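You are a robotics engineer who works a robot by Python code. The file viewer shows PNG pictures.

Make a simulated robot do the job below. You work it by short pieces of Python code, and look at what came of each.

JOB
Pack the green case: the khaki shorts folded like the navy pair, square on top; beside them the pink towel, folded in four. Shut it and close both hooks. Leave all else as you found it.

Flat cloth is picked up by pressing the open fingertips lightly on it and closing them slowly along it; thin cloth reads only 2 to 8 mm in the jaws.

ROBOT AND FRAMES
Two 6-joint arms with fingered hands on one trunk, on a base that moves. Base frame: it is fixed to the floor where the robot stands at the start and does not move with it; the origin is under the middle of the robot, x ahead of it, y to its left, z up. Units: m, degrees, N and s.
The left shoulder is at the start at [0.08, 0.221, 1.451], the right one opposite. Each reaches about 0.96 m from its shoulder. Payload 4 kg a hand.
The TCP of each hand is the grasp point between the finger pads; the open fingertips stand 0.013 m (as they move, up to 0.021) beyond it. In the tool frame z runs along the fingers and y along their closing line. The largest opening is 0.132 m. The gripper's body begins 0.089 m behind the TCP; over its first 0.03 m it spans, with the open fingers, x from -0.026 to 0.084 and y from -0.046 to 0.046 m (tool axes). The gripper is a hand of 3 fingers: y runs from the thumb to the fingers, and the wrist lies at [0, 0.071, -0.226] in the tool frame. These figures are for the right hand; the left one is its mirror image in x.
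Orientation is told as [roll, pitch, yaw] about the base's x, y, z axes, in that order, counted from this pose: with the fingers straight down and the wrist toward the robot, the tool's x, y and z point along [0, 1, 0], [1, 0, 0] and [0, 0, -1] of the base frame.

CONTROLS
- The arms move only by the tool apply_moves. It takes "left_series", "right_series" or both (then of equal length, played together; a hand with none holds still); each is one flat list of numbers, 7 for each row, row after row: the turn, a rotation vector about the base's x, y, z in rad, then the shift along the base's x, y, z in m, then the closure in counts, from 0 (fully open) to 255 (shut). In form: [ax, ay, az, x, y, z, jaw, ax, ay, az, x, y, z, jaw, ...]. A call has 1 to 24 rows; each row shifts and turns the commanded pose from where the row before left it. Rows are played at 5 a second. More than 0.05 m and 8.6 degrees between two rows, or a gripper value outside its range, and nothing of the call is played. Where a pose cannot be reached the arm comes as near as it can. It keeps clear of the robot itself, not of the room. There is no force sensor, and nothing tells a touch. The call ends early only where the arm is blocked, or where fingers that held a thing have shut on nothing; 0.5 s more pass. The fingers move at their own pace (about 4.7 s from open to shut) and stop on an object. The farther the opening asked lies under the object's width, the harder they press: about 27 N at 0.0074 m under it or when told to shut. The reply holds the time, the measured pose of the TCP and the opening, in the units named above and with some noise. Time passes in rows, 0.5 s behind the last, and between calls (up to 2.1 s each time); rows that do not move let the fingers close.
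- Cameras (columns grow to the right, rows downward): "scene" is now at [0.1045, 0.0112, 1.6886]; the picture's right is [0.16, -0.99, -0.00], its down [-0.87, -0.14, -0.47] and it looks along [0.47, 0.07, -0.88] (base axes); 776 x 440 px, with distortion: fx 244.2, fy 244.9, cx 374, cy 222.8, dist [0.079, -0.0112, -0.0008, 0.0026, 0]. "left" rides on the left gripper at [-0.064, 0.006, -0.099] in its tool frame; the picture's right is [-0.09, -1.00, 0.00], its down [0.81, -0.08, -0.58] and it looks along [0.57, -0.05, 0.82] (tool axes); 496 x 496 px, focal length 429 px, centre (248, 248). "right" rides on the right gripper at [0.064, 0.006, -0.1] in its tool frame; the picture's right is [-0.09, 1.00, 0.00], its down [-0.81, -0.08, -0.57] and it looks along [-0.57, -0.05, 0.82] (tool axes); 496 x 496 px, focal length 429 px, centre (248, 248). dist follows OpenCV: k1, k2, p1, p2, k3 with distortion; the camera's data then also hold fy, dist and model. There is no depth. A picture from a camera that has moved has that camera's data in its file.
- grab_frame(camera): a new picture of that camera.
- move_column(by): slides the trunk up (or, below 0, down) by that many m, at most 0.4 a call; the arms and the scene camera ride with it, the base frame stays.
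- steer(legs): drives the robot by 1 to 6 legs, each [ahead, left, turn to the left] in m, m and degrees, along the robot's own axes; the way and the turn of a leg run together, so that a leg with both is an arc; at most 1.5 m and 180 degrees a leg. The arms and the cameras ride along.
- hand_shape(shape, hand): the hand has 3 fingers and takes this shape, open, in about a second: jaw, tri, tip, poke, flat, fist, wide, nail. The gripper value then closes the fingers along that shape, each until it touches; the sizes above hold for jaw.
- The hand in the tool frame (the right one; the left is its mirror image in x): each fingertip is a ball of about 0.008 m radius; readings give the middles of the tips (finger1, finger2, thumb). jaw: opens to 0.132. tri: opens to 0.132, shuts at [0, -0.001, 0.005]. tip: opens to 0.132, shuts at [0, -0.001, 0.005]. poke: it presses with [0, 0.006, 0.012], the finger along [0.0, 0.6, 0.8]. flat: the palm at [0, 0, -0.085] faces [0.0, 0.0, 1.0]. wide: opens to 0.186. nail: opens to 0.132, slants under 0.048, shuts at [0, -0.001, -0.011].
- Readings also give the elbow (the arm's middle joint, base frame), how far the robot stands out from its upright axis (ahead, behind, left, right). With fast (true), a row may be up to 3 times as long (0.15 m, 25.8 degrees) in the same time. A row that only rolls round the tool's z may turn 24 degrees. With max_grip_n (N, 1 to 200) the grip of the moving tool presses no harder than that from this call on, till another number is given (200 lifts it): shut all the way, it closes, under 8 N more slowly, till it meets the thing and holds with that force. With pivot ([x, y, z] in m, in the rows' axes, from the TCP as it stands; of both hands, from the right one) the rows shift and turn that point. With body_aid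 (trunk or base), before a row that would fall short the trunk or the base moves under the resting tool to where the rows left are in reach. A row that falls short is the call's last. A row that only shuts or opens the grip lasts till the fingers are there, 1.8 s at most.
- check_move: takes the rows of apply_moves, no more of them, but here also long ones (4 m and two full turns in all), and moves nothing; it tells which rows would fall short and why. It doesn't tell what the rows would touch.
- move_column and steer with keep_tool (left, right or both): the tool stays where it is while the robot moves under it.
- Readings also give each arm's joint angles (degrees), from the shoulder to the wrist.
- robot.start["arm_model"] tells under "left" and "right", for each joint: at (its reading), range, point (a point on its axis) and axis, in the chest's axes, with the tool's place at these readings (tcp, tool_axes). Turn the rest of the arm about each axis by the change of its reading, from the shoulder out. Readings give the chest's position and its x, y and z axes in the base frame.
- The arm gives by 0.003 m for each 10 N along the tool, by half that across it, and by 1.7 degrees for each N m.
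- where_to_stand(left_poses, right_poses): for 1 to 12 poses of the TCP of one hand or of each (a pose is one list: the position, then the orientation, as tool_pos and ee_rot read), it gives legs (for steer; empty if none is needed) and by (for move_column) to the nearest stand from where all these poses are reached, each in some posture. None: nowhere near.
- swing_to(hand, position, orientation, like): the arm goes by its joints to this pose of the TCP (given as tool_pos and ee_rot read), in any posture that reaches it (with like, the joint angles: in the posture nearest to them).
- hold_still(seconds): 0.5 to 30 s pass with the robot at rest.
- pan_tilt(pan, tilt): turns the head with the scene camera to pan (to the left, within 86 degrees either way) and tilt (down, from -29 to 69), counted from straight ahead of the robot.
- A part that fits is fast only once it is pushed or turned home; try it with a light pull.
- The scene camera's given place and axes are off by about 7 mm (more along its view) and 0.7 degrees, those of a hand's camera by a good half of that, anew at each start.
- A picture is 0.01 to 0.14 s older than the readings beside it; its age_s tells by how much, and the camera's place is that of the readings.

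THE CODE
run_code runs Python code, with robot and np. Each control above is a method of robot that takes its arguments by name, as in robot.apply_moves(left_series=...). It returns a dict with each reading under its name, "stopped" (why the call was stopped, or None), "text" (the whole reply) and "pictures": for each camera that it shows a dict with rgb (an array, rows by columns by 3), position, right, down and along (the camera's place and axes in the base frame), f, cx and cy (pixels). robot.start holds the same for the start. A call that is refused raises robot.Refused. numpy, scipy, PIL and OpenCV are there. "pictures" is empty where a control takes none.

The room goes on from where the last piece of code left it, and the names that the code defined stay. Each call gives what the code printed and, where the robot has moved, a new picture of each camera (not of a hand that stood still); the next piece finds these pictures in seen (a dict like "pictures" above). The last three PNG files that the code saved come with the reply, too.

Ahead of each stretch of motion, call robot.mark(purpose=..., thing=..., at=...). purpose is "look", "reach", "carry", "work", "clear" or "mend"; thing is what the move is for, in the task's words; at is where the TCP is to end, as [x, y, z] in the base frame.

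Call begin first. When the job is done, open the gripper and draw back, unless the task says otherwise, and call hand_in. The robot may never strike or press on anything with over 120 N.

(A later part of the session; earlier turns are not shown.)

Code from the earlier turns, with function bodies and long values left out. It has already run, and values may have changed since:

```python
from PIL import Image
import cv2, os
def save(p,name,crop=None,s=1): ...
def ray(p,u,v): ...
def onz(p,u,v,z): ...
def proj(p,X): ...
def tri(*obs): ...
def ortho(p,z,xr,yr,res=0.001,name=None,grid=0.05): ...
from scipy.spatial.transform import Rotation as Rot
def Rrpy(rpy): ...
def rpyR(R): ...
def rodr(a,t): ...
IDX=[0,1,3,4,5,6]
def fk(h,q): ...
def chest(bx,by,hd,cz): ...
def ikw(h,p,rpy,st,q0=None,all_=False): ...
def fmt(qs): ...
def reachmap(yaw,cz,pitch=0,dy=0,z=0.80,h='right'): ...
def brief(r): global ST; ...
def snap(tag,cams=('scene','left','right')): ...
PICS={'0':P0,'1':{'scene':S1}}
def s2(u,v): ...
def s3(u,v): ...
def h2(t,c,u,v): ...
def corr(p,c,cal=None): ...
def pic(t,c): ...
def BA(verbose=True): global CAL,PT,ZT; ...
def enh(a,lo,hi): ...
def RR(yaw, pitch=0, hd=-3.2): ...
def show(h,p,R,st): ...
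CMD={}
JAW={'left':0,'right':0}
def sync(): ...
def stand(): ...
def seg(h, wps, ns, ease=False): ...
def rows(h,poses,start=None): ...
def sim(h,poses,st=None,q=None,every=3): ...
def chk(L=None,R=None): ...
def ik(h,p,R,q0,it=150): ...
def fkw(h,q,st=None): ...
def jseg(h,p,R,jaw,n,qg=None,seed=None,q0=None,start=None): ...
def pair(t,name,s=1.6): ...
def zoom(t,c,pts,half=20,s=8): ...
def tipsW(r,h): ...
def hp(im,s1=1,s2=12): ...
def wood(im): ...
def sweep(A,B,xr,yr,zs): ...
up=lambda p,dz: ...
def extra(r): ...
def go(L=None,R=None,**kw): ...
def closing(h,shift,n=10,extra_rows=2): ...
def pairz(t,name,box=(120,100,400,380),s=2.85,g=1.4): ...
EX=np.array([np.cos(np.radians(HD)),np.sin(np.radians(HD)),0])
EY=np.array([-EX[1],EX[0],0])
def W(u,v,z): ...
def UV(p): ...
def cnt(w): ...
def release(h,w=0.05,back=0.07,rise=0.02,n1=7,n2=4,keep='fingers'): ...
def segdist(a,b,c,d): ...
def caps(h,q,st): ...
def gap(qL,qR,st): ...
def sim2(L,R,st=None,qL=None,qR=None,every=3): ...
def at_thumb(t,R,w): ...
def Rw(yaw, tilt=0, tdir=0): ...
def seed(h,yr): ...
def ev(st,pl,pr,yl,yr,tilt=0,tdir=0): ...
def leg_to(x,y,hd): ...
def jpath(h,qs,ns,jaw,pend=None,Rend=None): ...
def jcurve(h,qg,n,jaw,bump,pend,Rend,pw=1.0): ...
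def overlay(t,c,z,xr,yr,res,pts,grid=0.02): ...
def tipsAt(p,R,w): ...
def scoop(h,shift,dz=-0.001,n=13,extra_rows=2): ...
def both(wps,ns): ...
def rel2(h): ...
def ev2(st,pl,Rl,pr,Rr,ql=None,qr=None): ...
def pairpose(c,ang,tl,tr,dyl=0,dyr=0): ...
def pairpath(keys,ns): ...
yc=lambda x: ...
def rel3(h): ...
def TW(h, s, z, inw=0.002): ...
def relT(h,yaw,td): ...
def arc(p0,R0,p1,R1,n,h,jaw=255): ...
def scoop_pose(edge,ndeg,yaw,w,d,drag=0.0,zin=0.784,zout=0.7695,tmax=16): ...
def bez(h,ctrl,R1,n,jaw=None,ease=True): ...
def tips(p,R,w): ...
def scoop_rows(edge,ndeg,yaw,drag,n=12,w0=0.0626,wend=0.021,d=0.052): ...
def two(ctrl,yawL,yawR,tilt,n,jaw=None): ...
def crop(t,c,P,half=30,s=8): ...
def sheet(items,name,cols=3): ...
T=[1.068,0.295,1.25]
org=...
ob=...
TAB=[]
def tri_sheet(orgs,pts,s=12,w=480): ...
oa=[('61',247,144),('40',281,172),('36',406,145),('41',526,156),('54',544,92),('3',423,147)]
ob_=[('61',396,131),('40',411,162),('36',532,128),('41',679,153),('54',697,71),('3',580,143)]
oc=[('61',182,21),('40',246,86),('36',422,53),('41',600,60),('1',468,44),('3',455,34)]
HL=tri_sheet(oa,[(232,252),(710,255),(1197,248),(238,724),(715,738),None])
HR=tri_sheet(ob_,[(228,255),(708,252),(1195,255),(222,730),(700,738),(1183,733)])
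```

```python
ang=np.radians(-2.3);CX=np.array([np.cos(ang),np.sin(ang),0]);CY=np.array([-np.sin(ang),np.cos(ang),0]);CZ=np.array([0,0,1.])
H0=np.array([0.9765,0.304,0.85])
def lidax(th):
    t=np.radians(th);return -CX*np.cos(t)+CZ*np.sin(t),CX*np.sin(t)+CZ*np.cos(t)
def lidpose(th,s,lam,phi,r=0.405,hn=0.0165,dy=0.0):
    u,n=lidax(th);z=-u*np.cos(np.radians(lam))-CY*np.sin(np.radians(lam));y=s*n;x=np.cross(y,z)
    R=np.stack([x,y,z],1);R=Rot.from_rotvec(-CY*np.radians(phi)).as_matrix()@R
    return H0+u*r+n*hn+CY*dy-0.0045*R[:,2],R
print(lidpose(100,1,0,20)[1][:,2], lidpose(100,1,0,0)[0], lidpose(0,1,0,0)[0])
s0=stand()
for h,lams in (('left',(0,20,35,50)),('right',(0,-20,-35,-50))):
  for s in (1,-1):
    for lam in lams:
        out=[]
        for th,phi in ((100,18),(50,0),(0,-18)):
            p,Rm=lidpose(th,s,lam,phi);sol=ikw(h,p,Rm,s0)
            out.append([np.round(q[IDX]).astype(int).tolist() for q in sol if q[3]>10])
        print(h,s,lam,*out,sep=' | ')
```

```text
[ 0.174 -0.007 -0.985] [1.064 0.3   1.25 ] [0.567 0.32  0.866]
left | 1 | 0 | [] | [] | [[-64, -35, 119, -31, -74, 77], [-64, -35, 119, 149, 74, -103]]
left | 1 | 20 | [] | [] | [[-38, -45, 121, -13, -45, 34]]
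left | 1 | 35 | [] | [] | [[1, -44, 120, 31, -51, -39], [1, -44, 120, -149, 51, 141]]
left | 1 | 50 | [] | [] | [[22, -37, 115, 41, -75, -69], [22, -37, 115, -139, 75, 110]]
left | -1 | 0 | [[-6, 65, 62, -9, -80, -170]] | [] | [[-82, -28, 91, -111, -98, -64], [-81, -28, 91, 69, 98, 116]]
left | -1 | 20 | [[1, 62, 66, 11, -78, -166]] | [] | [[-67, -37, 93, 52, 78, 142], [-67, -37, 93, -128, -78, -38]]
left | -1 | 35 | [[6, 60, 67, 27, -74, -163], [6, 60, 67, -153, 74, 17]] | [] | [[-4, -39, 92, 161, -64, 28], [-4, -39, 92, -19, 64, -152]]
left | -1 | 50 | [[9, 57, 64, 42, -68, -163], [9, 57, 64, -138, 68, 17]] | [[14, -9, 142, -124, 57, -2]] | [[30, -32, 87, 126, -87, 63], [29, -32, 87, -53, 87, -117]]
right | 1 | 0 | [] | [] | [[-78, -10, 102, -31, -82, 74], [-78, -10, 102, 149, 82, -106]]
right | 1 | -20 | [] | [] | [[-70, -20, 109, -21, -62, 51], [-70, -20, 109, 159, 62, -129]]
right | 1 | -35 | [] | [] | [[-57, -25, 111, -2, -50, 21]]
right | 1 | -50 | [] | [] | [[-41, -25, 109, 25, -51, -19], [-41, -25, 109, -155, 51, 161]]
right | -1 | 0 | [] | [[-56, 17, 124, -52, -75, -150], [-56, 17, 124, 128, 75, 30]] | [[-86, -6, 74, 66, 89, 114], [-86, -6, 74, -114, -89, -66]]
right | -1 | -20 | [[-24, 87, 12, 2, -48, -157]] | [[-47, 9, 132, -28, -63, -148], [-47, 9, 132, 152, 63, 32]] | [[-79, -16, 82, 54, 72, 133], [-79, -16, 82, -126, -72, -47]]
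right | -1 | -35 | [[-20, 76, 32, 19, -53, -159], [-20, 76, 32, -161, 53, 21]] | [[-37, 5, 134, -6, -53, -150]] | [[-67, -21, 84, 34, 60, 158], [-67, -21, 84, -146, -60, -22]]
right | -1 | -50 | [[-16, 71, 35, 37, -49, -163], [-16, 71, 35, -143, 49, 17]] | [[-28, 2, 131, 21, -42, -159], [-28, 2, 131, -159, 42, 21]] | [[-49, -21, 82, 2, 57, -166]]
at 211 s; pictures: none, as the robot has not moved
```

```python
def trace(h,st,s,lam,phis,q0,ths=(100,90,75,60,45,30,15,0)):
    q=np.array(q0,float);out=[];ok=True
    for th in ths:
        p,Rm=lidpose(th,s,np.interp(th,[0,100],lam) if np.ndim(lam) else lam,np.interp(th,[0,30,60,100],phis))
        q,e=ikw(h,p,Rm,st,q);out.append((np.round(q[IDX]).astype(int).tolist(),round(e,3)));ok&=e<1e-3 and q[3]>20
    return ok,out
res=[]
for h,sg in (('left',1),('right',-1)):
  for st in [s0[:3]+(z,) for z in (1.41,1.5,1.58)]+[(0.27,0.30,-3,z) for z in (1.41,1.5,1.58)]+[(0.27,0.45,5,z) for z in (1.41,1.5,1.58)]+[(0.27,0.30,-14,z) for z in (1.41,1.5,1.58)]:
    for lam in (0,20,40):
        ok,out=trace(h,st,1,sg*lam,[-10,10,22,25],[0,70,0,40,0,-90,0])
        print(h,st,lam,ok,[o[1] for o in out],out[0][0],out[3][0],out[-1][0])
```

```text
e [np.float64(0.105), np.float64(0.025), np.float64(0.174), np.float64(0.274), np.float64(0.306), np.float64(0.272), np.float64(0.205), np.float64(0.101)] [-27, 78, 12, 9, -101, 21] [-47, 86, 2, -10, -79, 52] [-83, 31, 2, -76, -44, 145]
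right (0.2163, 0.2648, -8.6, 1.58) 20 False [np.float64(0.09), np.float64(0.009), np.float64(0.022), np.float64(0.0), np.float64(0.0), np.float64(0.0), np.float64(0.0), np.float64(0.0)] [-22, 76, 12, 22, -99, 9] [-36, 17, 109, 9, -109, 19] [-73, -9, 64, -52, -35, 87]
right (0.2163, 0.2648, -8.6, 1.58) 40 False [np.float64(0.091), np.float64(0.012), np.float64(0.0), np.float64(0.0), np.float64(0.0), np.float64(0.0), np.float64(0.0), np.float64(0.0)] [-17, 74, 12, 36, -98, -3] [-26, 15, 107, 27, -105, 2] [-55, -13, 66, -8, -10, 18]
right (0.27, 0.3, -3, 1.41) 0 False [np.float64(0.053), np.float64(0.103), np.float64(0.237), np.float64(0.338), np.float64(0.39), np.float64(0.38), np.float64(0.324), np.float64(0.249)] [-20, 91, 11, 9, -115, 23] [-41, 108, 2, -5, -109, 50] [-93, 43, 2, -61, -67, 150]
right (0.27, 0.3, -3, 1.41) 20 False [np.float64(0.032), np.float64(0.128), np.float64(0.262), np.float64(0.375), np.float64(0.453), np.float64(0.443), np.float64(0.364), np.float64(0.278)] [-14, 90, 11, 24, -115, 13] [-30, 112, 2, 9, -110, 18] [-95, 34, 2, -90, -62, 165]
right (0.27, 0.3, -3, 1.41) 40 False [np.float64(0.024), np.float64(0.128), np.float64(0.257), np.float64(0.369), np.float64(0.455), np.float64(0.453), np.float64(0.374), np.float64(0.292)] [-9, 87, 12, 39, -115, 2] [-16, 107, 2, 24, -110, -23] [-47, 20, 2, 164, -66, -171]
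right (0.27, 0.3, -3, 1.5) 0 False [np.float64(0.034), np.float64(0.112), np.float64(0.246), np.float64(0.34), np.float64(0.374), np.float64(0.34), np.float64(0.274), np.float64(0.19)] [-20, 83, 12, 9, -115, 22] [-43, 97, 2, -7, -98, 54] [-93, 35, 2, -66, -57, 154]
right (0.27, 0.3, -3, 1.5) 20 False [np.float64(0.019), np.float64(0.124), np.float64(0.152), np.float64(0.081), np.float64(0.0), np.float64(0.0), np.float64(0.0), np.float64(0.0)] [-14, 82, 12, 23, -113, 10] [-30, 13, 131, 10, -115, 22] [-84, -25, 92, -45, -54, 88]
right (0.27, 0.3, -3, 1.5) 40 False [np.float64(0.019), np.float64(0.091), np.float64(0.107), np.float64(0.045), np.float64(0.0), np.float64(0.0), np.float64(0.0), np.float64(0.0)] [-9, 79, 12, 37, -112, -2] [-18, 11, 129, 32, -115, 9] [-62, -32, 94, -26, -23, 44]
right (0.27, 0.3, -3, 1.58) 0 False [np.float64(0.038), np.float64(0.109), np.float64(0.245), np.float64(0.332), np.float64(0.349), np.float64(0.298), np.float64(0.224), np.float64(0.125)] [-20, 77, 12, 9, -108, 21] [-44, 87, 2, -10, -86, 58] [-91, 28, 2, -69, -49, 154]
right (0.27, 0.3, -3, 1.58) 20 False [np.float64(0.025), np.float64(0.07), np.float64(0.083), np.float64(0.0), np.float64(0.0), np.float64(0.0), np.float64(0.0), np.float64(0.0)] [-14, 76, 12, 22, -107, 8] [-30, 5, 125, 9, -113, 20] [-84, -17, 71, -54, -44, 102]
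right (0.27, 0.3, -3, 1.58) 40 False [np.float64(0.027), np.float64(0.043), np.float64(0.05), np.float64(0.0), np.float64(0.0), np.float64(0.0), np.float64(0.0), np.float64(0.0)] [-9, 73, 12, 36, -106, -6] [-18, 3, 123, 29, -110, 1] [-62, -23, 73, -52, -12, 72]
right (0.27, 0.45, 5, 1.41) 0 False [np.float64(0.082), np.float64(0.191), np.float64(0.336), np.float64(0.468), np.float64(0.514), np.float64(0.473), np.float64(0.384), np.float64(0.294)] [0, 98, 2, 4, -115, 9] [-11, 119, 2, -1, -115, 25] [-102, 27, 2, -60, -69, 171]
right (0.27, 0.45, 5, 1.41) 20 False [np.float64(0.083), np.float64(0.192), np.float64(0.337), np.float64(0.475), np.float64(0.568), np.float64(0.486), np.float64(0.391), np.float64(0.289)] [6, 98, 2, 18, -115, -3] [5, 119, 2, 12, -115, -16] [107, 15, 2, 50, -66, -172]
right (0.27, 0.45, 5, 1.41) 40 False [np.float64(0.075), np.float64(0.181), np.float64(0.308), np.float64(0.406), np.float64(0.45), np.float64(0.441), np.float64(0.372), np.float64(0.29)] [12, 93, 2, 32, -115, -15] [16, 106, 2, 24, -115, -51] [75, 23, 2, 59, -70, -167]
right (0.27, 0.45, 5, 1.5) 0 False [np.float64(0.053), np.float64(0.177), np.float64(0.307), np.float64(0.421), np.float64(0.48), np.float64(0.407), np.float64(0.322), np.float64(0.226)] [0, 91, 2, 3, -113, 8] [-12, 102, 2, -2, -110, 27] [-103, 21, 2, -62, -60, 172]
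right (0.27, 0.45, 5, 1.5) 20 False [np.float64(0.092), np.float64(0.218), np.float64(0.22), np.float64(0.124), np.float64(0.046), np.float64(0.0), np.float64(0.0), np.float64(0.01)] [6, 76, 27, 20, -115, 0] [6, 3, 145, 21, -115, 4] [-31, -47, 99, -34, -15, 49]
right (0.27, 0.45, 5, 1.5) 40 False [np.float64(0.026), np.float64(0.155), np.float64(0.274), np.float64(0.37), np.float64(0.413), np.float64(0.379), np.float64(0.309), np.float64(0.225)] [12, 85, 2, 30, -115, -18] [19, 90, 2, 26, -108, -62] [78, 18, 2, 60, -61, -170]
right (0.27, 0.45, 5, 1.58) 0 False [np.float64(0.056), np.float64(0.175), np.float64(0.165), np.float64(0.043), np.float64(0.0), np.float64(0.0), np.float64(0.0), np.float64(0.0)] [0, 69, 29, 4, -115, 9] [-11, -4, 137, -4, -115, 16] [-94, -28, 77, -44, -66, 126]
right (0.27, 0.45, 5, 1.58) 20 False [np.float64(0.055), np.float64(0.158), np.float64(0.147), np.float64(0.029), np.float64(0.0), np.float64(0.0), np.float64(0.0), np.float64(0.01)] [6, 67, 31, 19, -115, -2] [5, -5, 137, 17, -115, -2] [-18, -37, 79, -1, -1, 7]
right (0.27, 0.45, 5, 1.58) 40 False [np.float64(0.006), np.float64(0.133), np.float64(0.131), np.float64(0.047), np.float64(0.0), np.float64(0.0), np.float64(0.0), np.float64(0.0)] [12, 73, 12, 30, -115, -18] [18, -2, 129, 36, -115, -19] [66, -30, 75, 45, -67, -122]
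right (0.27, 0.3, -14, 1.41) 0 False [np.float64(0.075), np.float64(0.029), np.float64(0.204), np.float64(0.309), np.float64(0.367), np.float64(0.367), np.float64(0.318), np.float64(0.245)] [-31, 91, 9, 9, -115, 22] [-50, 107, 2, -6, -104, 46] [-96, 44, 2, -67, -63, 147]
right (0.27, 0.3, -14, 1.41) 20 False [np.float64(0.057), np.float64(0.074), np.float64(0.228), np.float64(0.345), np.float64(0.427), np.float64(0.436), np.float64(0.361), np.float64(0.277)] [-25, 89, 12, 24, -115, 13] [-39, 110, 2, 9, -105, 15] [-94, 34, 2, -101, -58, 165]
right (0.27, 0.3, -14, 1.41) 40 False [np.float64(0.052), np.float64(0.078), np.float64(0.133), np.float64(0.109), np.float64(0.022), np.float64(0.0), np.float64(0.0), np.float64(0.0)] [-20, 86, 12, 39, -113, 3] [-28, 26, 125, 38, -115, 17] [-61, -33, 111, -3, -36, 13]
right (0.27, 0.3, -14, 1.5) 0 False [np.float64(0.069), np.float64(0.044), np.float64(0.212), np.float64(0.312), np.float64(0.355), np.float64(0.33), np.float64(0.269), np.float64(0.186)] [-31, 83, 12, 9, -111, 21] [-51, 97, 2, -7, -94, 50] [-95, 36, 2, -73, -54, 151]
right (0.27, 0.3, -14, 1.5) 20 False [np.float64(0.055), np.float64(0.059), np.float64(0.121), np.float64(0.065), np.float64(0.0), np.float64(0.0), np.float64(0.0), np.float64(0.0)] [-25, 82, 12, 23, -109, 10] [-40, 18, 123, 11, -115, 21] [-83, -22, 90, -42, -46, 76]
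right (0.27, 0.3, -14, 1.5) 40 False [np.float64(0.054), np.float64(0.038), np.float64(0.082), np.float64(0.031), np.float64(0.0), np.float64(0.0), np.float64(0.0), np.float64(0.0)] [-20, 80, 12, 37, -108, -2] [-29, 16, 121, 31, -115, 7] [-61, -27, 92, -4, -22, 15]
right (0.27, 0.3, -14, 1.58) 0 False [np.float64(0.074), np.float64(0.032), np.float64(0.211), np.float64(0.306), np.float64(0.333), np.float64(0.29), np.float64(0.22), np.float64(0.12)] [-31, 77, 12, 8, -105, 20] [-52, 87, 2, -10, -83, 53] [-93, 29, 2, -76, -46, 151]
right (0.27, 0.3, -14, 1.58) 20 False [np.float64(0.06), np.float64(0.006), np.float64(0.055), np.float64(0.0), np.float64(0.0), np.float64(0.0), np.float64(0.0), np.float64(0.0)] [-26, 76, 12, 22, -103, 8] [-40, 11, 117, 9, -112, 18] [-83, -15, 69, -53, -37, 92]
right (0.27, 0.3, -14, 1.58) 40 False [np.float64(0.063), np.float64(0.0), np.float64(0.026), np.float64(0.0), np.float64(0.0), np.float64(0.0), np.float64(0.0), np.float64(0.0)] [-21, 74, 12, 36, -102, -5] [-29, 9, 115, 28, -108, 0] [-61, -19, 70, -10, -9, 22]
at 211 s; pictures: none, as the robot has not moved
```

```python
ths=np.arange(100,-1,-5)
def trace(h,st,s,lam,phis,q0):
    q=np.array(q0,float);Q=[];worst=0
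    for th in ths:
        p,Rm=lidpose(th,s,np.interp(th,[0,100],lam) if np.ndim(lam) else lam,np.interp(th,[0,30,60,100],phis))
        q,e=ikw(h,p,Rm,st,q);Q.append(q[IDX]);worst=max(worst,e)
        if e>2e-3: return None
    Q=np.array(Q)
    return Q
for h,sg in (('left',1),('right',-1)):
  for z in (1.4126,1.50,1.58):
    st=s0[:3]+(z,)
    for lam in (0,15,30,40):
      for phis in ([-20,-15,0,15],[-15,-15,-10,10],[0,0,0,15]):
        Q=trace(h,st,-1,sg*lam,phis,[0,65,0,50,10,-60,-160])
        if Q is not None: print(h,z,lam,phis,'q4',Q[:,2].min().round(),Q[:,2].max().round(),'q7',Q[:,5].min().round(),Q[:,5].max().round(),'step',np.abs(np.diff(Q,axis=0)).max().round(),Q[0].round(),Q[-1].round())
print(robot.start['arm_model']['left'].keys() if isinstance(robot.start['arm_model']['left'],dict) else '')
print(robot.start['arm_model']['left'])
```

```text
left 1.5 0 [-20, -15, 0, 15] q4 59.0 141.0 q7 -170.0 -50.0 step 16.0 [  -6.   60.   59.   -9.  -74. -169.] [ -81.  -20.   69. -107. -101.  -50.]
left 1.5 0 [-15, -15, -10, 10] q4 50.0 142.0 q7 -170.0 -47.0 step 18.0 [  -6.   64.   50.   -8.  -75. -169.] [ -81.  -17.   62. -110. -106.  -47.]
left 1.5 15 [-20, -15, 0, 15] q4 62.0 144.0 q7 -167.0 -36.0 step 26.0 [  -1.   57.   62.    7.  -73. -167.] [ -75.  -26.   71. -119.  -90.  -36.]
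left 1.5 15 [-15, -15, -10, 10] q4 54.0 145.0 q7 -167.0 -34.0 step 31.0 [  -1.   62.   54.    7.  -74. -167.] [ -74.  -24.   65. -123.  -96.  -34.]
left 1.5 15 [0, 0, 0, 15] q4 35.0 143.0 q7 -167.0 -24.0 step 39.0 [  -1.   57.   62.    7.  -73. -167.] [ -67.  -10.   35. -134. -114.  -24.]
left 1.58 0 [-20, -15, 0, 15] q4 30.0 132.0 q7 -168.0 -28.0 step 29.0 [  -6.   54.   55.   -9.  -66. -167.] [ -81.   -3.   30. -101. -107.  -28.]
left 1.58 15 [-20, -15, 0, 15] q4 36.0 134.0 q7 -168.0 -18.0 step 30.0 [  -1.   52.   58.    7.  -64. -168.] [ -75.  -10.   36. -118. -100.  -18.]
right 1.4126 40 [-20, -15, 0, 15] q4 25.0 136.0 q7 -161.0 -11.0 step 45.0 [ -18.   78.   25.   26.  -51. -161.] [ -62.  -22.   85. -155.  -55.  -11.]
right 1.5 40 [-20, -15, 0, 15] q4 15.0 126.0 q7 -169.0 -3.0 step 52.0 [ -18.   76.   15.   32.  -40. -169.] [ -62.  -12.   59. -158.  -70.   -3.]
dict_keys(['at', 'range', 'point', 'axis', 'slides', 'tcp', 'tool_axes'])
{'at': [0.0, 36.52, 0.0, 59.64, -0.02, -107.36, 0.01], 'range': [[-107.0, 107.0], [-66.0, 124.0], [0.0, 0.0], [2.0, 147.0], [-164.0, 164.0], [-115.0, 115.0], [-172.0, 172.0]], 'point': [[0.0739, 0.2204, 0.1041], [0.0743, 0.2205, 0.0005], [0.1416, 0.2205, -0.0897], [0.3291, 0.2205, -0.2773], [0.4421, 0.2205, -0.3028], [0.6732, 0.2205, -0.277], [0.6599, 0.2206, -0.3457]], 'axis': [[-0.0039, -0.0002, 1.0], [0.0, -1.0, -0.0002], [0.0, 0.0, 0.0], [0.0, -1.0, -0.0002], [-0.9938, 0.0001, -0.1113], [0.0, -1.0, -0.0006], [0.1903, -0.0006, 0.9817]], 'slides': [False, False, False, False, False, False, False], 'tcp': [0.7208, 0.2207, -0.5085], 'tool_axes': [[-0.0002, 1.0, 0.0006], [0.8744, -0.0002, 0.4852], [0.4852, 0.0006, -0.8744]]}
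at 211 s; pictures: none, as the robot has not moved
```

```python
def show(h,st,s,lam,phis,q0):
    Q=trace(h,st,s,lam,phis,q0)
    if Q is not None and Q[:,2].min()>20: print(h,s,np.round(st,2).tolist(),lam,phis,'q4',int(Q[:,2].min()),int(Q[:,2].max()),'q6',int(Q[:,4].min()),int(Q[:,4].max()),'q7',int(Q[:,5].min()),int(Q[:,5].max()),'step',int(np.abs(np.diff(Q,axis=0)).max()),Q[0].round().astype(int),Q[-1].round().astype(int))
for z in (1.5,1.58):
  for dx in (0,0.04):
    for lam in (0,20,40):
      for phis in ([-15,5,20,25],[-20,0,25,30]):
        show('left',(s0[0]+dx,s0[1]+0.03*(dx>0),s0[2],z),1,lam,phis,[0,70,0,40,20,-90,0])
for z in (1.4126,1.5):
  for dx in (-0.05,-0.09):
    for lam in (0,20,40):
      for phis in ([-20,-20,-5,15],[-20,-10,5,20]):
        show('left',(s0[0]+dx,s0[1],s0[2],z),-1,lam,phis,[0,65,0,50,10,-60,-160])
```

```text
left -1 [0.17, 0.26, -8.6, 1.41] 0 [-20, -20, -5, 15] q4 29 145 q6 -93 -53 q7 -171 -58 step 26 [  -5   81   29   -9  -66 -168] [ -62  -28   92 -118  -80  -58]
left -1 [0.17, 0.26, -8.6, 1.41] 0 [-20, -10, 5, 20] q4 43 144 q6 -85 -49 q7 -171 -58 step 20 [  -5   73   44  -10  -68 -169] [ -62  -28   92 -118  -80  -58]
left -1 [0.17, 0.26, -8.6, 1.5] 0 [-20, -20, -5, 15] q4 31 136 q6 -87 -48 q7 -169 -44 step 25 [  -5   73   31   -9  -60 -167] [ -62  -19   68 -119  -88  -45]
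left -1 [0.17, 0.26, -8.6, 1.5] 0 [-20, -10, 5, 20] q4 44 135 q6 -87 -44 q7 -169 -44 step 20 [  -5   66   44  -10  -61 -168] [ -62  -19   68 -119  -88  -45]
left -1 [0.17, 0.26, -8.6, 1.5] 20 [-20, -20, -5, 15] q4 38 138 q6 -78 -9 q7 -170 -11 step 65 [   1   68   39   13  -60 -170] [ -35  -25   70 -155  -69  -11]
left -1 [0.17, 0.26, -8.6, 1.5] 20 [-20, -10, 5, 20] q4 48 137 q6 -71 -7 q7 -170 -11 step 59 [   1   63   49   13  -59 -170] [ -35  -25   70 -155  -69  -11]
at 211 s; pictures: none, as the robot has not moved
```

```python
s1=(0.03,0.31,-2.5,s0[3])
def phi_of(th): return float(np.interp(th,[0,40,70,100],[-24,-12,0,10]))
q=np.array([0,65,0,50,10,-60,-160.])
p,Rm=lidpose(100,-1,0,10,r=0.455);qpre,e=ikw('left',p,Rm,s0,q);print('pre',p.round(3),qpre[IDX].round(),e);q=qpre
for th in (100,90,80,70):
    q,e=ikw('left',*lidpose(th,-1,0,phi_of(th)),s0,q);print(th,q[IDX].round(),round(e,4))
for f in (0.33,0.66,1):
    st=tuple(np.array(s0)+(np.array(s1)-np.array(s0))*f)
    q,e=ikw('left',*lidpose(70,-1,0,0),st,q);print('retreat',q[IDX].round(),round(e,4))
for th in range(65,-1,-5):
    q,e=ikw('left',*lidpose(th,-1,0,phi_of(th)),s1,q);print(th,q[IDX].round(),round(e,4))
qLend=q
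for pw in ([0.66,0.08,0.95],[0.68,0.10,0.93],[0.68,0.06,0.97]):
  for pit in (35,50,65):
    sol=ikw('right',np.array(pw),Rw(-9,pit,-9),s0)
    print(pw,pit,[(q[IDX].round().astype(int).tolist(),float(gap(qLend,q,s1)[0])) for q in sol])
```

```text
pre [1.072 0.3   1.3  ] [  -5.   80.   40.   -8.  -81. -170.] 1.633044555557409e-05
100 [  -6.   72.   49.   -8.  -82. -170.] 0.0001
90 [  -8.   57.   82.  -10.  -94. -171.] 0.0
80 [ -10.   46.  105.  -13.  -99. -172.] 0.0003
70 [ -14.   35.  123.  -18.  -99. -172.] 0.0032
retreat [ -15.   41.  109.  -16.  -91. -171.] 0.0001
retreat [ -16.   48.   93.  -16.  -82. -168.] 0.0
retreat [ -17.   57.   73.  -16.  -72. -166.] 0.0
65 [ -19.   50.   85.  -17.  -73. -166.] 0.0
60 [ -20.   43.   94.  -19.  -73. -166.] 0.0
55 [ -22.   36.  103.  -21.  -72. -165.] 0.0
50 [ -23.   29.  109.  -24.  -69. -163.] 0.0
45 [ -25.   22.  114.  -27.  -65. -161.] 0.0001
40 [ -27.   15.  118.  -31.  -60. -157.] 0.0001
35 [ -29.    8.  120.  -37.  -54. -151.] 0.0002
30 [ -31.    1.  120.  -45.  -47. -142.] 0.0
25 [ -33.   -4.  118.  -57.  -41. -130.] 0.0
20 [ -35.   -8.  114.  -72.  -38. -114.] 0.0
15 [-37. -11. 109. -89. -37. -96.] 0.0
10 [ -39.  -12.  102. -105.  -40.  -78.] 0.0
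5 [ -40.  -12.   93. -118.  -45.  -64.] 0.0
0 [ -41.  -10.   82. -127.  -52.  -52.] 0.0
[0.66, 0.08, 0.95] 35 []
[0.66, 0.08, 0.95] 50 [([-22, -13, 129, -4, -106, 21], 0.074)]
[0.66, 0.08, 0.95] 65 [([-27, -22, 129, -11, -84, 26], 0.059)]
[0.68, 0.1, 0.93] 35 []
[0.68, 0.1, 0.93] 50 [([-25, -10, 123, -4, -103, 24], 0.042)]
[0.68, 0.1, 0.93] 65 [([-30, -18, 123, -12, -83, 29], 0.027)]
[0.68, 0.06, 0.97] 35 []
[0.68, 0.06, 0.97] 50 [([-18, -9, 129, -3, -110, 17], 0.097)]
[0.68, 0.06, 0.97] 65 [([-21, -19, 130, -9, -88, 20], 0.081)]
at 211 s; pictures: none, as the robot has not moved
```

```python
def lidp(th,phi=None,psi=7,r=0.405,hn=0.0165,dy=0.0):
    phi=phi_of(th) if phi is None else phi
    p,Rm=lidpose(th,-1,0,phi,r,hn,dy);c=p+0.0045*Rm[:,2];u,n=lidax(th)
    Rm=Rot.from_rotvec(u*np.radians(psi)).as_matrix()@Rm
    return c-0.0045*Rm[:,2],Rm
def boxdist(P,c,A,half):
    d=np.abs((P-c)@A)-half
    return np.linalg.norm(np.maximum(d,0),axis=-1)+np.minimum(d.max(-1),0)
def envgap(h,q,st,th,closed_case=True):
    u,n=lidax(th);out=[]
    boxes={'lid':(H0+u*0.194+n*0.018,np.stack([u,CY,n],1),np.array([0.196,0.302,0.018])),
           'case':(H0-CX*0.194-CZ*0.045,np.stack([CX,CY,CZ],1),np.array([0.196,0.302,0.043])),
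           'table':(np.array([0.80,0.8,0.74]),np.stack([EX,EY,CZ],1),np.array([0.355,0.92,0.022]))}
    for nm,a,b,r in caps(h,q,st):
        P=a+np.linspace(0,1,8)[:,None]*(b-a)
        for k,B in boxes.items(): out.append((round(float(boxdist(P,*B).min()-r),3),nm,k))
    p,Rm=fkw(h,q,st)
    return min(out),{k:round(float(boxdist(p[None],*B)[0]),3) for k,B in boxes.items()}
ppre,Rpre=lidp(100,r=0.46)
qpre,e=ikw('left',ppre,Rpre,s0,qpre);print(qpre[IDX].round(),e)
pw=np.array([0.68,0.06,0.965]);Rwait=Rw(-9,58,-9)
qw,e=ikw('right',pw,Rwait,s0,np.array([-20,-14,0,129,-6,-100,18.]));print(qw[IDX].round(),e)
qL0=np.array(ST['left_joint angles']);qR0=np.array(ST['right_joint angles'])
def joint_try(bL,bR,N=20,nR=14,pr=True):
    rowsq=[]
    for i in range(1,N+1):
        s=i/N;s=0.5*s+0.25*(1-np.cos(np.pi*s));t=min(i/nR,1);t=0.5*t+0.25*(1-np.cos(np.pi*t))
        qL=qL0+(qpre-qL0)*s+np.array(bL)*np.sin(np.pi*s);qR=qR0+(qw-qR0)*t+np.array(bR)*np.sin(np.pi*t)
        rowsq.append((qL,qR))
        if pr: print(i,fkw('left',qL)[0].round(3),envgap('left',qL,s0,100),'|',fkw('right',qR)[0].round(3),envgap('right',qR,s0,100)[0],'|',gap(qL,qR,s0))
    return rowsq
_=joint_try([0,0,0,0,0,0,0],[0]*7)
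```

```text
[  -6.   82.   37.  -14.  -81. -163.] 0.00017171385488665494
[-19. -15. 129.  -6. -97.  18.] 4.38846383992212e-07
1 [0.879 0.236 0.91 ] ((0.045, 'cam', 'lid'), {'lid': 0.103, 'case': 0.062, 'table': 0.148}) | [0.693 0.239 0.899] (0.078, 'fing', 'case') | (np.float64(0.051), 'fore', 'flange')
2 [0.909 0.237 0.922] ((0.035, 'cam', 'lid'), {'lid': 0.077, 'case': 0.074, 'table': 0.16}) | [0.698 0.224 0.897] (0.073, 'fing', 'case') | (np.float64(0.059), 'fore', 'flange')
3 [0.942 0.236 0.939] ((0.026, 'cam', 'lid'), {'lid': 0.047, 'case': 0.091, 'table': 0.177}) | [0.703 0.207 0.897] (0.069, 'fing', 'case') | (np.float64(0.072), 'fore', 'flange')
4 [0.976 0.232 0.962] ((0.009, 'fing', 'lid'), {'lid': 0.017, 'case': 0.114, 'table': 0.2}) | [0.708 0.187 0.898] (0.065, 'fing', 'case') | (np.float64(0.089), 'fore', 'flange')
5 [1.01  0.225 0.99 ] ((-0.017, 'fing', 'lid'), {'lid': -0.012, 'case': 0.147, 'table': 0.228}) | [0.712 0.168 0.901] (0.062, 'fing', 'case') | (np.float64(0.106), 'fore', 'wrist')
6 [1.041 0.215 1.024] ((-0.04, 'fing', 'lid'), {'lid': 0.001, 'case': 0.188, 'table': 0.262}) | [0.715 0.148 0.907] (0.061, 'fing', 'case') | (np.float64(0.12), 'fore', 'wrist')
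7 [1.067 0.201 1.06 ] ((-0.038, 'fing', 'lid'), {'lid': 0.02, 'case': 0.231, 'table': 0.298}) | [0.716 0.13  0.915] (0.061, 'fing', 'case') | (np.float64(0.134), 'fore', 'wrist')
8 [1.085 0.185 1.096] ((-0.039, 'fing', 'lid'), {'lid': 0.033, 'case': 0.271, 'table': 0.334}) | [0.714 0.113 0.924] (0.063, 'fing', 'case') | (np.float64(0.148), 'up', 'wrist')
9 [1.095 0.17  1.129] ((-0.038, 'fing', 'lid'), {'lid': 0.037, 'case': 0.307, 'table': 0.367}) | [0.71  0.099 0.933] (0.065, 'fing', 'case') | (np.float64(0.162), 'up', 'wrist')
10 [1.098 0.157 1.158] ((-0.037, 'hand', 'lid'), {'lid': 0.036, 'case': 0.335, 'table': 0.396}) | [0.705 0.088 0.942] (0.069, 'fing', 'case') | (np.float64(0.177), 'up', 'wrist')
11 [1.095 0.149 1.182] ((-0.041, 'hand', 'lid'), {'lid': 0.029, 'case': 0.355, 'table': 0.42}) | [0.698 0.078 0.95 ] (0.073, 'fing', 'case') | (np.float64(0.194), 'up', 'wrist')
12 [1.089 0.149 1.2  ] ((-0.035, 'hand', 'lid'), {'lid': 0.02, 'case': 0.37, 'table': 0.438}) | [0.692 0.07  0.956] (0.077, 'fing', 'case') | (np.float64(0.211), 'up', 'wrist')
13 [1.082 0.155 1.213] ((-0.021, 'fing', 'lid'), {'lid': 0.01, 'case': 0.381, 'table': 0.451}) | [0.685 0.064 0.961] (0.08, 'fing', 'case') | (np.float64(0.228), 'up', 'wrist')
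14 [1.075 0.169 1.225] ((-0.005, 'fing', 'lid'), {'lid': 0.001, 'case': 0.39, 'table': 0.463}) | [0.68  0.06  0.965] (0.083, 'fing', 'case') | (np.float64(0.242), 'up', 'wrist')
15 [1.071 0.189 1.236] ((0.016, 'fing', 'lid'), {'lid': 0.007, 'case': 0.4, 'table': 0.474}) | [0.68  0.06  0.965] (0.083, 'fing', 'case') | (np.float64(0.253), 'up', 'wrist')
16 [1.068 0.212 1.248] ((0.037, 'fing', 'lid'), {'lid': 0.019, 'case': 0.411, 'table': 0.486}) | [0.68  0.06  0.965] (0.083, 'fing', 'case') | (np.float64(0.262), 'up', 'wrist')
17 [1.068 0.237 1.262] ((0.056, 'fing', 'lid'), {'lid': 0.032, 'case': 0.424, 'table': 0.5}) | [0.68  0.06  0.965] (0.083, 'fing', 'case') | (np.float64(0.271), 'up', 'wrist')
18 [1.068 0.261 1.276] ((0.071, 'fing', 'lid'), {'lid': 0.046, 'case': 0.438, 'table': 0.514}) | [0.68  0.06  0.965] (0.083, 'fing', 'case') | (np.float64(0.278), 'up', 'wrist')
19 [1.07  0.282 1.291] ((0.085, 'fing', 'lid'), {'lid': 0.061, 'case': 0.452, 'table': 0.529}) | [0.68  0.06  0.965] (0.083, 'fing', 'case') | (np.float64(0.285), 'up', 'wrist')
20 [1.072 0.3   1.305] ((0.099, 'fing', 'lid'), {'lid': 0.074, 'case': 0.466, 'table': 0.543}) | [0.68  0.06  0.965] (0.083, 'fing', 'case') | (np.float64(0.291), 'up', 'wrist')
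at 211 s; pictures: none, as the robot has not moved
```

```python
from scipy.optimize import least_squares
def bezpt(P,s):
    Q=[np.array(p,float) for p in P]
    while len(Q)>1: Q=[a+(b-a)*s for a,b in zip(Q[:-1],Q[1:])]
    return Q[0]
def wristpath(h,q0,q1,ctrl,N,b6=0,roll_end=1.0,st=None):
    st=st or stand();P=[fkw(h,q0,st)[0]]+list(ctrl)+[fkw(h,q1,st)[0]];q=q0.copy();out=[]
    for i in range(1,N+1):
        s=i/N;se=0.6*s+0.2*(1-np.cos(np.pi*s));sr=min(s/roll_end,1);sr=0.7*sr+0.15*(1-np.cos(np.pi*sr))
        q=q.copy();q[4:]=q0[4:]+(q1[4:]-q0[4:])*np.array([se,se,sr]);q[5]+=b6*np.sin(np.pi*se);tgt=bezpt(P,se)
        def f(x):
            qq=q.copy();qq[[0,1,3]]=x;return fkw(h,qq,st)[0]-tgt
        q[[0,1,3]]=least_squares(f,q[[0,1,3]]).x;out.append(q.copy())
    return out
def q2poses(h,Qs,jaw,pend=None,Rend=None): return jpath(h,Qs,[1]*len(Qs),jaw,pend,Rend)
N=24
QL=wristpath('left',qL0,qpre,[[0.87,0.27,1.08],[0.90,0.30,1.38]],N,b6=-10,roll_end=0.96)
QR=[qR0+(qw-qR0)*(0.5*min(i/18,1)+0.25*(1-np.cos(np.pi*min(i/18,1))))+np.array([0,4,0,0,0,0,0])*np.sin(np.pi*min(i/18,1)) for i in range(1,N+1)]
for i,(a,b) in enumerate(zip(QL,QR)): print(i,a[IDX].round().astype(int),fkw('left',a)[0].round(3),envgap('left',a,s0,100)[0],envgap('left',a,s0,100)[1]['lid'],'|',fkw('right',b)[0].round(3),envgap('right',b,s0,100)[0],'|',float(gap(a,b,s0)[0]))
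L=q2poses('left',QL,cnt(0.042),ppre,Rpre);R=q2poses('right',QR,JAW['right'],pw,Rwait)
def steps(h,P):
    p0,R0=CMD[h];o=[]
    for p,Rm,j in P: o.append((round(np.linalg.norm(p-p0),3),round(np.degrees(Rot.from_matrix(Rm@R0.T).magnitude()),1)));p0,R0=p,Rm
    return np.array(o).max(0)
print(steps('left',L),steps('right',R))
```

```text
0 [ -9  23  83  37 -90 100] [0.856 0.237 0.916] (0.078, 'cam', 'lid') 0.128 | [0.698 0.244 0.905] (0.084, 'fing', 'case') | 0.017
1 [-10  20  90  36 -91  90] [0.857 0.24  0.933] (0.102, 'cam', 'lid') 0.129 | [0.707 0.235 0.909] (0.087, 'fing', 'case') | 0.001
2 [-10  16  97  34 -92  80] [0.859 0.244 0.953] (0.119, 'fing', 'case') 0.131 | [0.717 0.224 0.914] (0.089, 'fing', 'case') | -0.007
3 [-10  14 102  32 -92  69] [0.861 0.248 0.974] (0.13, 'fing', 'lid') 0.133 | [0.725 0.211 0.918] (0.09, 'fing', 'case') | -0.015
4 [ -9  12 107  30 -93  58] [0.864 0.252 0.999] (0.134, 'fing', 'lid') 0.134 | [0.733 0.198 0.923] (0.091, 'fing', 'case') | -0.01
5 [ -9  10 111  28 -94  46] [0.867 0.256 1.025] (0.139, 'fing', 'lid') 0.136 | [0.74  0.183 0.929] (0.092, 'fing', 'case') | 0.005
6 [ -8   9 114  26 -95  33] [0.871 0.26  1.053] (0.143, 'fing', 'lid') 0.137 | [0.745 0.168 0.935] (0.092, 'fing', 'case') | 0.026
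7 [ -6   9 117  23 -95  20] [0.876 0.264 1.082] (0.148, 'fing', 'lid') 0.138 | [0.747 0.153 0.942] (0.092, 'fing', 'case') | 0.051
8 [ -5  10 119  21 -96   7] [0.881 0.269 1.111] (0.152, 'fing', 'lid') 0.138 | [0.748 0.138 0.948] (0.092, 'fing', 'case') | 0.082
9 [ -3  12 121  18 -96  -7] [0.888 0.273 1.141] (0.155, 'fing', 'lid') 0.136 | [0.746 0.125 0.954] (0.092, 'fing', 'case') | 0.107
10 [ -2  14 121  15 -96 -20] [0.896 0.277 1.17 ] (0.15, 'fing', 'lid') 0.134 | [0.742 0.113 0.96 ] (0.092, 'fing', 'case') | 0.132
11 [  0  17 121  13 -95 -34] [0.905 0.281 1.198] (0.137, 'fing', 'lid') 0.13 | [0.736 0.102 0.964] (0.091, 'fing', 'case') | 0.165
12 [  1  21 120  10 -95 -48] [0.915 0.284 1.224] (0.122, 'fing', 'lid') 0.125 | [0.728 0.092 0.967] (0.091, 'fing', 'case') | 0.204
13 [  1  26 119   7 -94 -62] [0.926 0.287 1.247] (0.108, 'fing', 'lid') 0.118 | [0.719 0.083 0.969] (0.09, 'fing', 'case') | 0.215
14 [  2  30 117   5 -93 -75] [0.939 0.29  1.268] (0.093, 'fing', 'lid') 0.11 | [0.709 0.076 0.969] (0.089, 'fing', 'case') | 0.222
15 [  1  35 114   2 -92 -88] [0.952 0.293 1.285] (0.085, 'fing', 'lid') 0.104 | [0.699 0.07  0.969] (0.087, 'fing', 'case') | 0.222
16 [   1   40  110    0  -90 -100] [0.967 0.295 1.298] (0.086, 'fing', 'lid') 0.1 | [0.689 0.064 0.967] (0.085, 'fing', 'case') | 0.226
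17 [   0   44  106   -3  -89 -112] [0.982 0.296 1.307] (0.093, 'fing', 'lid') 0.096 | [0.68  0.06  0.965] (0.083, 'fing', 'case') | 0.229
18 [  -1   48  101   -5  -88 -124] [0.998 0.298 1.313] (0.102, 'fing', 'lid') 0.092 | [0.68  0.06  0.965] (0.083, 'fing', 'case') | 0.227
19 [  -3   52   95   -7  -86 -135] [1.013 0.299 1.316] (0.109, 'fing', 'lid') 0.088 | [0.68  0.06  0.965] (0.083, 'fing', 'case') | 0.227
20 [  -4   56   89   -9  -85 -145] [1.029 0.299 1.316] (0.108, 'fing', 'lid') 0.083 | [0.68  0.06  0.965] (0.083, 'fing', 'case') | 0.228
21 [  -5   61   81  -11  -83 -154] [1.044 0.3   1.314] (0.103, 'fing', 'lid') 0.08 | [0.68  0.06  0.965] (0.083, 'fing', 'case') | 0.231
22 [  -6   65   71  -12  -82 -163] [1.059 0.3   1.31 ] (0.097, 'fing', 'lid') 0.077 | [0.68  0.06  0.965] (0.083, 'fing', 'case') | 0.237
23 [  -6   70   60  -14  -81 -163] [1.072 0.3   1.305] (0.092, 'fing', 'lid') 0.074 | [0.68  0.06  0.965] (0.083, 'fing', 'case') | 0.251
[ 0.031 16.4  ] [0.017 7.3  ]
at 211 s; pictures: none, as the robot has not moved
```

```python
def rows(h,poses,start=None,lim=None):
    lim=LIM[0]
    p0,Ra=CMD[h] if start is None else start;out=[]
    for p,R,j in poses:
        rv=Rot.from_matrix(R@Ra.T).as_rotvec();dp=p-p0
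        assert np.linalg.norm(dp)<=0.05*lim and np.degrees(np.linalg.norm(rv))<=8.6*lim,(np.linalg.norm(dp),np.degrees(np.linalg.norm(rv)))
        out+=[float(a) for a in rv]+[float(a) for a in dp]+[int(round(j))];p0,Ra=p,R
    return out
LIM=[1]
N=24
QL=wristpath('left',qL0,qpre,[[0.90,0.34,1.02],[0.88,0.31,1.40]],N,b6=-10,roll_end=1.0)
dq=qpre-QL[-1]
QL=[q+dq*(np.clip((i+1-12)/12,0,1)**2) for i,q in enumerate(QL)]
QR=[]
for i in range(1,N+1):
    t=min(i/18,1);te=0.5*t+0.25*(1-np.cos(np.pi*t));q=qR0+(qw-qR0)*te
    q[0]+=9*np.sin(np.pi*t**0.6);q[1]+=1.5*np.sin(np.pi*t);QR.append(q)
for i,(a,b) in enumerate(zip(QL,QR)): print(i,a[IDX].round().astype(int),fkw('left',a)[0].round(3),envgap('left',a,s0,100)[0],envgap('left',a,s0,100)[1]['lid'],'|',fkw('right',b)[0].round(3),envgap('right',b,s0,100)[0],'|',float(gap(a,b,s0)[0]))
L=q2poses('left',QL,cnt(0.042),ppre,Rpre);R=q2poses('right',QR,JAW['right'],pw,Rwait)
print(steps('left',L),steps('right',R))
LIM[0]=3;chk(L,R);LIM[0]=1
```

```text
0 [ -9  24  82  37 -90 100] [0.858 0.243 0.912] (0.073, 'cam', 'lid') 0.125 | [0.71  0.206 0.902] (0.081, 'fing', 'case') | 0.023
1 [ -8  20  88  36 -91  91] [0.862 0.251 0.924] (0.092, 'cam', 'lid') 0.124 | [0.72  0.18  0.902] (0.08, 'fing', 'case') | 0.029
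2 [ -8  17  94  34 -92  81] [0.866 0.26  0.94 ] (0.108, 'fing', 'case') 0.123 | [0.728 0.158 0.903] (0.078, 'fing', 'case') | 0.046
3 [ -8  15  99  32 -92  71] [0.869 0.268 0.958] (0.118, 'fing', 'case') 0.123 | [0.733 0.138 0.905] (0.076, 'fing', 'case') | 0.063
4 [ -7  13 104  30 -93  60] [0.873 0.277 0.979] (0.123, 'fing', 'lid') 0.123 | [0.737 0.12  0.907] (0.075, 'fing', 'case') | 0.079
5 [ -6  11 108  28 -94  49] [0.877 0.284 1.003] (0.126, 'fing', 'lid') 0.124 | [0.739 0.104 0.911] (0.074, 'fing', 'case') | 0.096
6 [ -5  10 112  26 -95  37] [0.881 0.291 1.03 ] (0.131, 'fing', 'lid') 0.125 | [0.74  0.09  0.915] (0.073, 'fing', 'case') | 0.115
7 [ -3   9 115  23 -95  24] [0.885 0.297 1.059] (0.136, 'fing', 'lid') 0.126 | [0.739 0.078 0.921] (0.072, 'fing', 'case') | 0.135
8 [ -2   9 118  21 -96  12] [0.89  0.302 1.09 ] (0.141, 'fing', 'lid') 0.127 | [0.737 0.069 0.927] (0.073, 'fing', 'case') | 0.152
9 [ -1  11 120  18 -96  -1] [0.895 0.306 1.121] (0.145, 'fing', 'lid') 0.127 | [0.734 0.061 0.934] (0.073, 'fing', 'case') | 0.168
10 [  1  13 121  15 -96 -14] [0.901 0.309 1.153] (0.149, 'fing', 'lid') 0.127 | [0.729 0.056 0.94 ] (0.074, 'fing', 'case') | 0.187
11 [  2  15 122  13 -95 -28] [0.908 0.311 1.183] (0.138, 'fing', 'lid') 0.125 | [0.723 0.053 0.946] (0.076, 'fing', 'case') | 0.21
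12 [  3  19 121  10 -95 -41] [0.917 0.311 1.212] (0.126, 'fing', 'lid') 0.121 | [0.716 0.051 0.952] (0.077, 'fing', 'case') | 0.239
13 [  3  23 120   7 -94 -54] [0.929 0.311 1.238] (0.111, 'fing', 'lid') 0.115 | [0.709 0.051 0.956] (0.079, 'fing', 'case') | 0.246
14 [  3  28 118   5 -93 -67] [0.943 0.311 1.26 ] (0.095, 'fing', 'lid') 0.105 | [0.701 0.052 0.96 ] (0.08, 'fing', 'case') | 0.246
15 [  3  33 114   2 -92 -80] [0.96  0.309 1.279] (0.079, 'fing', 'lid') 0.096 | [0.694 0.054 0.962] (0.082, 'fing', 'case') | 0.24
16 [  2  39 109   0 -90 -92] [0.978 0.307 1.293] (0.074, 'fing', 'lid') 0.089 | [0.687 0.057 0.964] (0.083, 'fing', 'case') | 0.236
17 [   1   44  104   -3  -89 -104] [0.997 0.305 1.304] (0.078, 'fing', 'lid') 0.084 | [0.68  0.06  0.965] (0.083, 'fing', 'case') | 0.234
18 [   0   50   97   -5  -88 -115] [1.017 0.302 1.311] (0.089, 'fing', 'lid') 0.082 | [0.68  0.06  0.965] (0.083, 'fing', 'case') | 0.235
19 [  -1   55   89   -7  -86 -126] [1.036 0.3   1.315] (0.099, 'fing', 'lid') 0.081 | [0.68  0.06  0.965] (0.083, 'fing', 'case') | 0.238
20 [  -3   61   79   -9  -85 -136] [1.054 0.297 1.315] (0.101, 'fing', 'lid') 0.081 | [0.68  0.06  0.965] (0.083, 'fing', 'case') | 0.243
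21 [  -4   67   68  -11  -83 -146] [1.067 0.296 1.312] (0.099, 'fing', 'lid') 0.081 | [0.68  0.06  0.965] (0.083, 'fing', 'case') | 0.251
22 [  -5   73   55  -12  -82 -155] [1.076 0.296 1.308] (0.098, 'fing', 'lid') 0.079 | [0.68  0.06  0.965] (0.083, 'fing', 'case') | 0.266
23 [  -6   82   37  -14  -81 -163] [1.072 0.3   1.305] (0.099, 'fing', 'lid') 0.074 | [0.68  0.06  0.965] (0.083, 'fing', 'case') | 0.291
[ 0.032 14.   ] [0.049 7.7  ]
every row is in reach
left fingertips at the last pose, as now bent (base frame): [[1.034, 0.311, 1.3], [1.036, 0.287, 1.299], [1.11, 0.305, 1.301]]
right fingertips at the last pose, as now bent (base frame): [[0.705, 0.07, 0.994], [0.701, 0.046, 0.994], [0.663, 0.064, 0.931]]
at 211 s; pictures: scene
```

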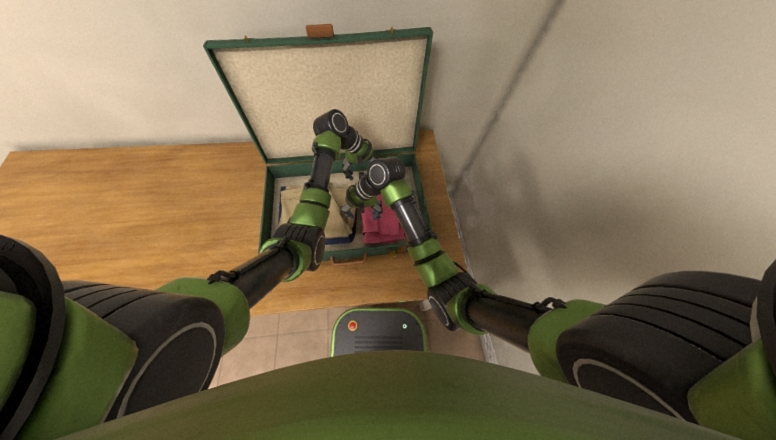

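```python
QL2=[qL0+(q-qL0)*min(1,0.3+0.7*(i/5)) for i,q in enumerate(QL)]
print([float(gap(a,b,s0)[0]) for a,b in zip(QL2[:8],QR[:8])])
L=q2poses('left',QL2,cnt(0.042),ppre,Rpre);print(steps('left',L))
robot.mark(purpose='reach',thing='lid of the green case',at=ppre.round(3).tolist())
LIM[0]=3;r=go(L,R,fast=True);LIM[0]=1
snap('62');pair('62','b.png');save(PICS['62']['scene'],'a.png',(170,0,520,320),3.5)
```

```text
[0.03, 0.034, 0.045, 0.06, 0.078, 0.096, 0.115, 0.135]
[ 0.042 19.9  ]
t 216.7 stopped None base [0.2163, 0.2648, -8.6] chest [0.2163, 0.263, 1.4126]
  left [1.0725, 0.301, 1.3049] [-1.3, -0.1, -175.6] w 0.0416 q [-6.3, 83.4, 0.0, 34.2, -13.4, -79.8, -163.4]
  right [0.6787, 0.0613, 0.9652] [0.5, -58.1, -9.5] w 0.0588 q [-19.7, -14.6, 0.0, 128.8, -6.0, -96.9, 18.6]
  err left [-0.1  1.   0.3] mm [ 0.1  0.2 -0.2] tips [[-0.0128, 0.0291, 0.0052], [0.0124, 0.0289, 0.0052], [0.0002, -0.0303, 0.0044]]
  err right [-1.3  1.3  0.2] mm [ 0.2 -0.1 -0.1] tips [[0.0113, 0.0367, 0.0045], [-0.0119, 0.0371, 0.005], [0.0, -0.0382, 0.0037]]
at 217 s; pictures: scene, right, left, b.png, a.png
```

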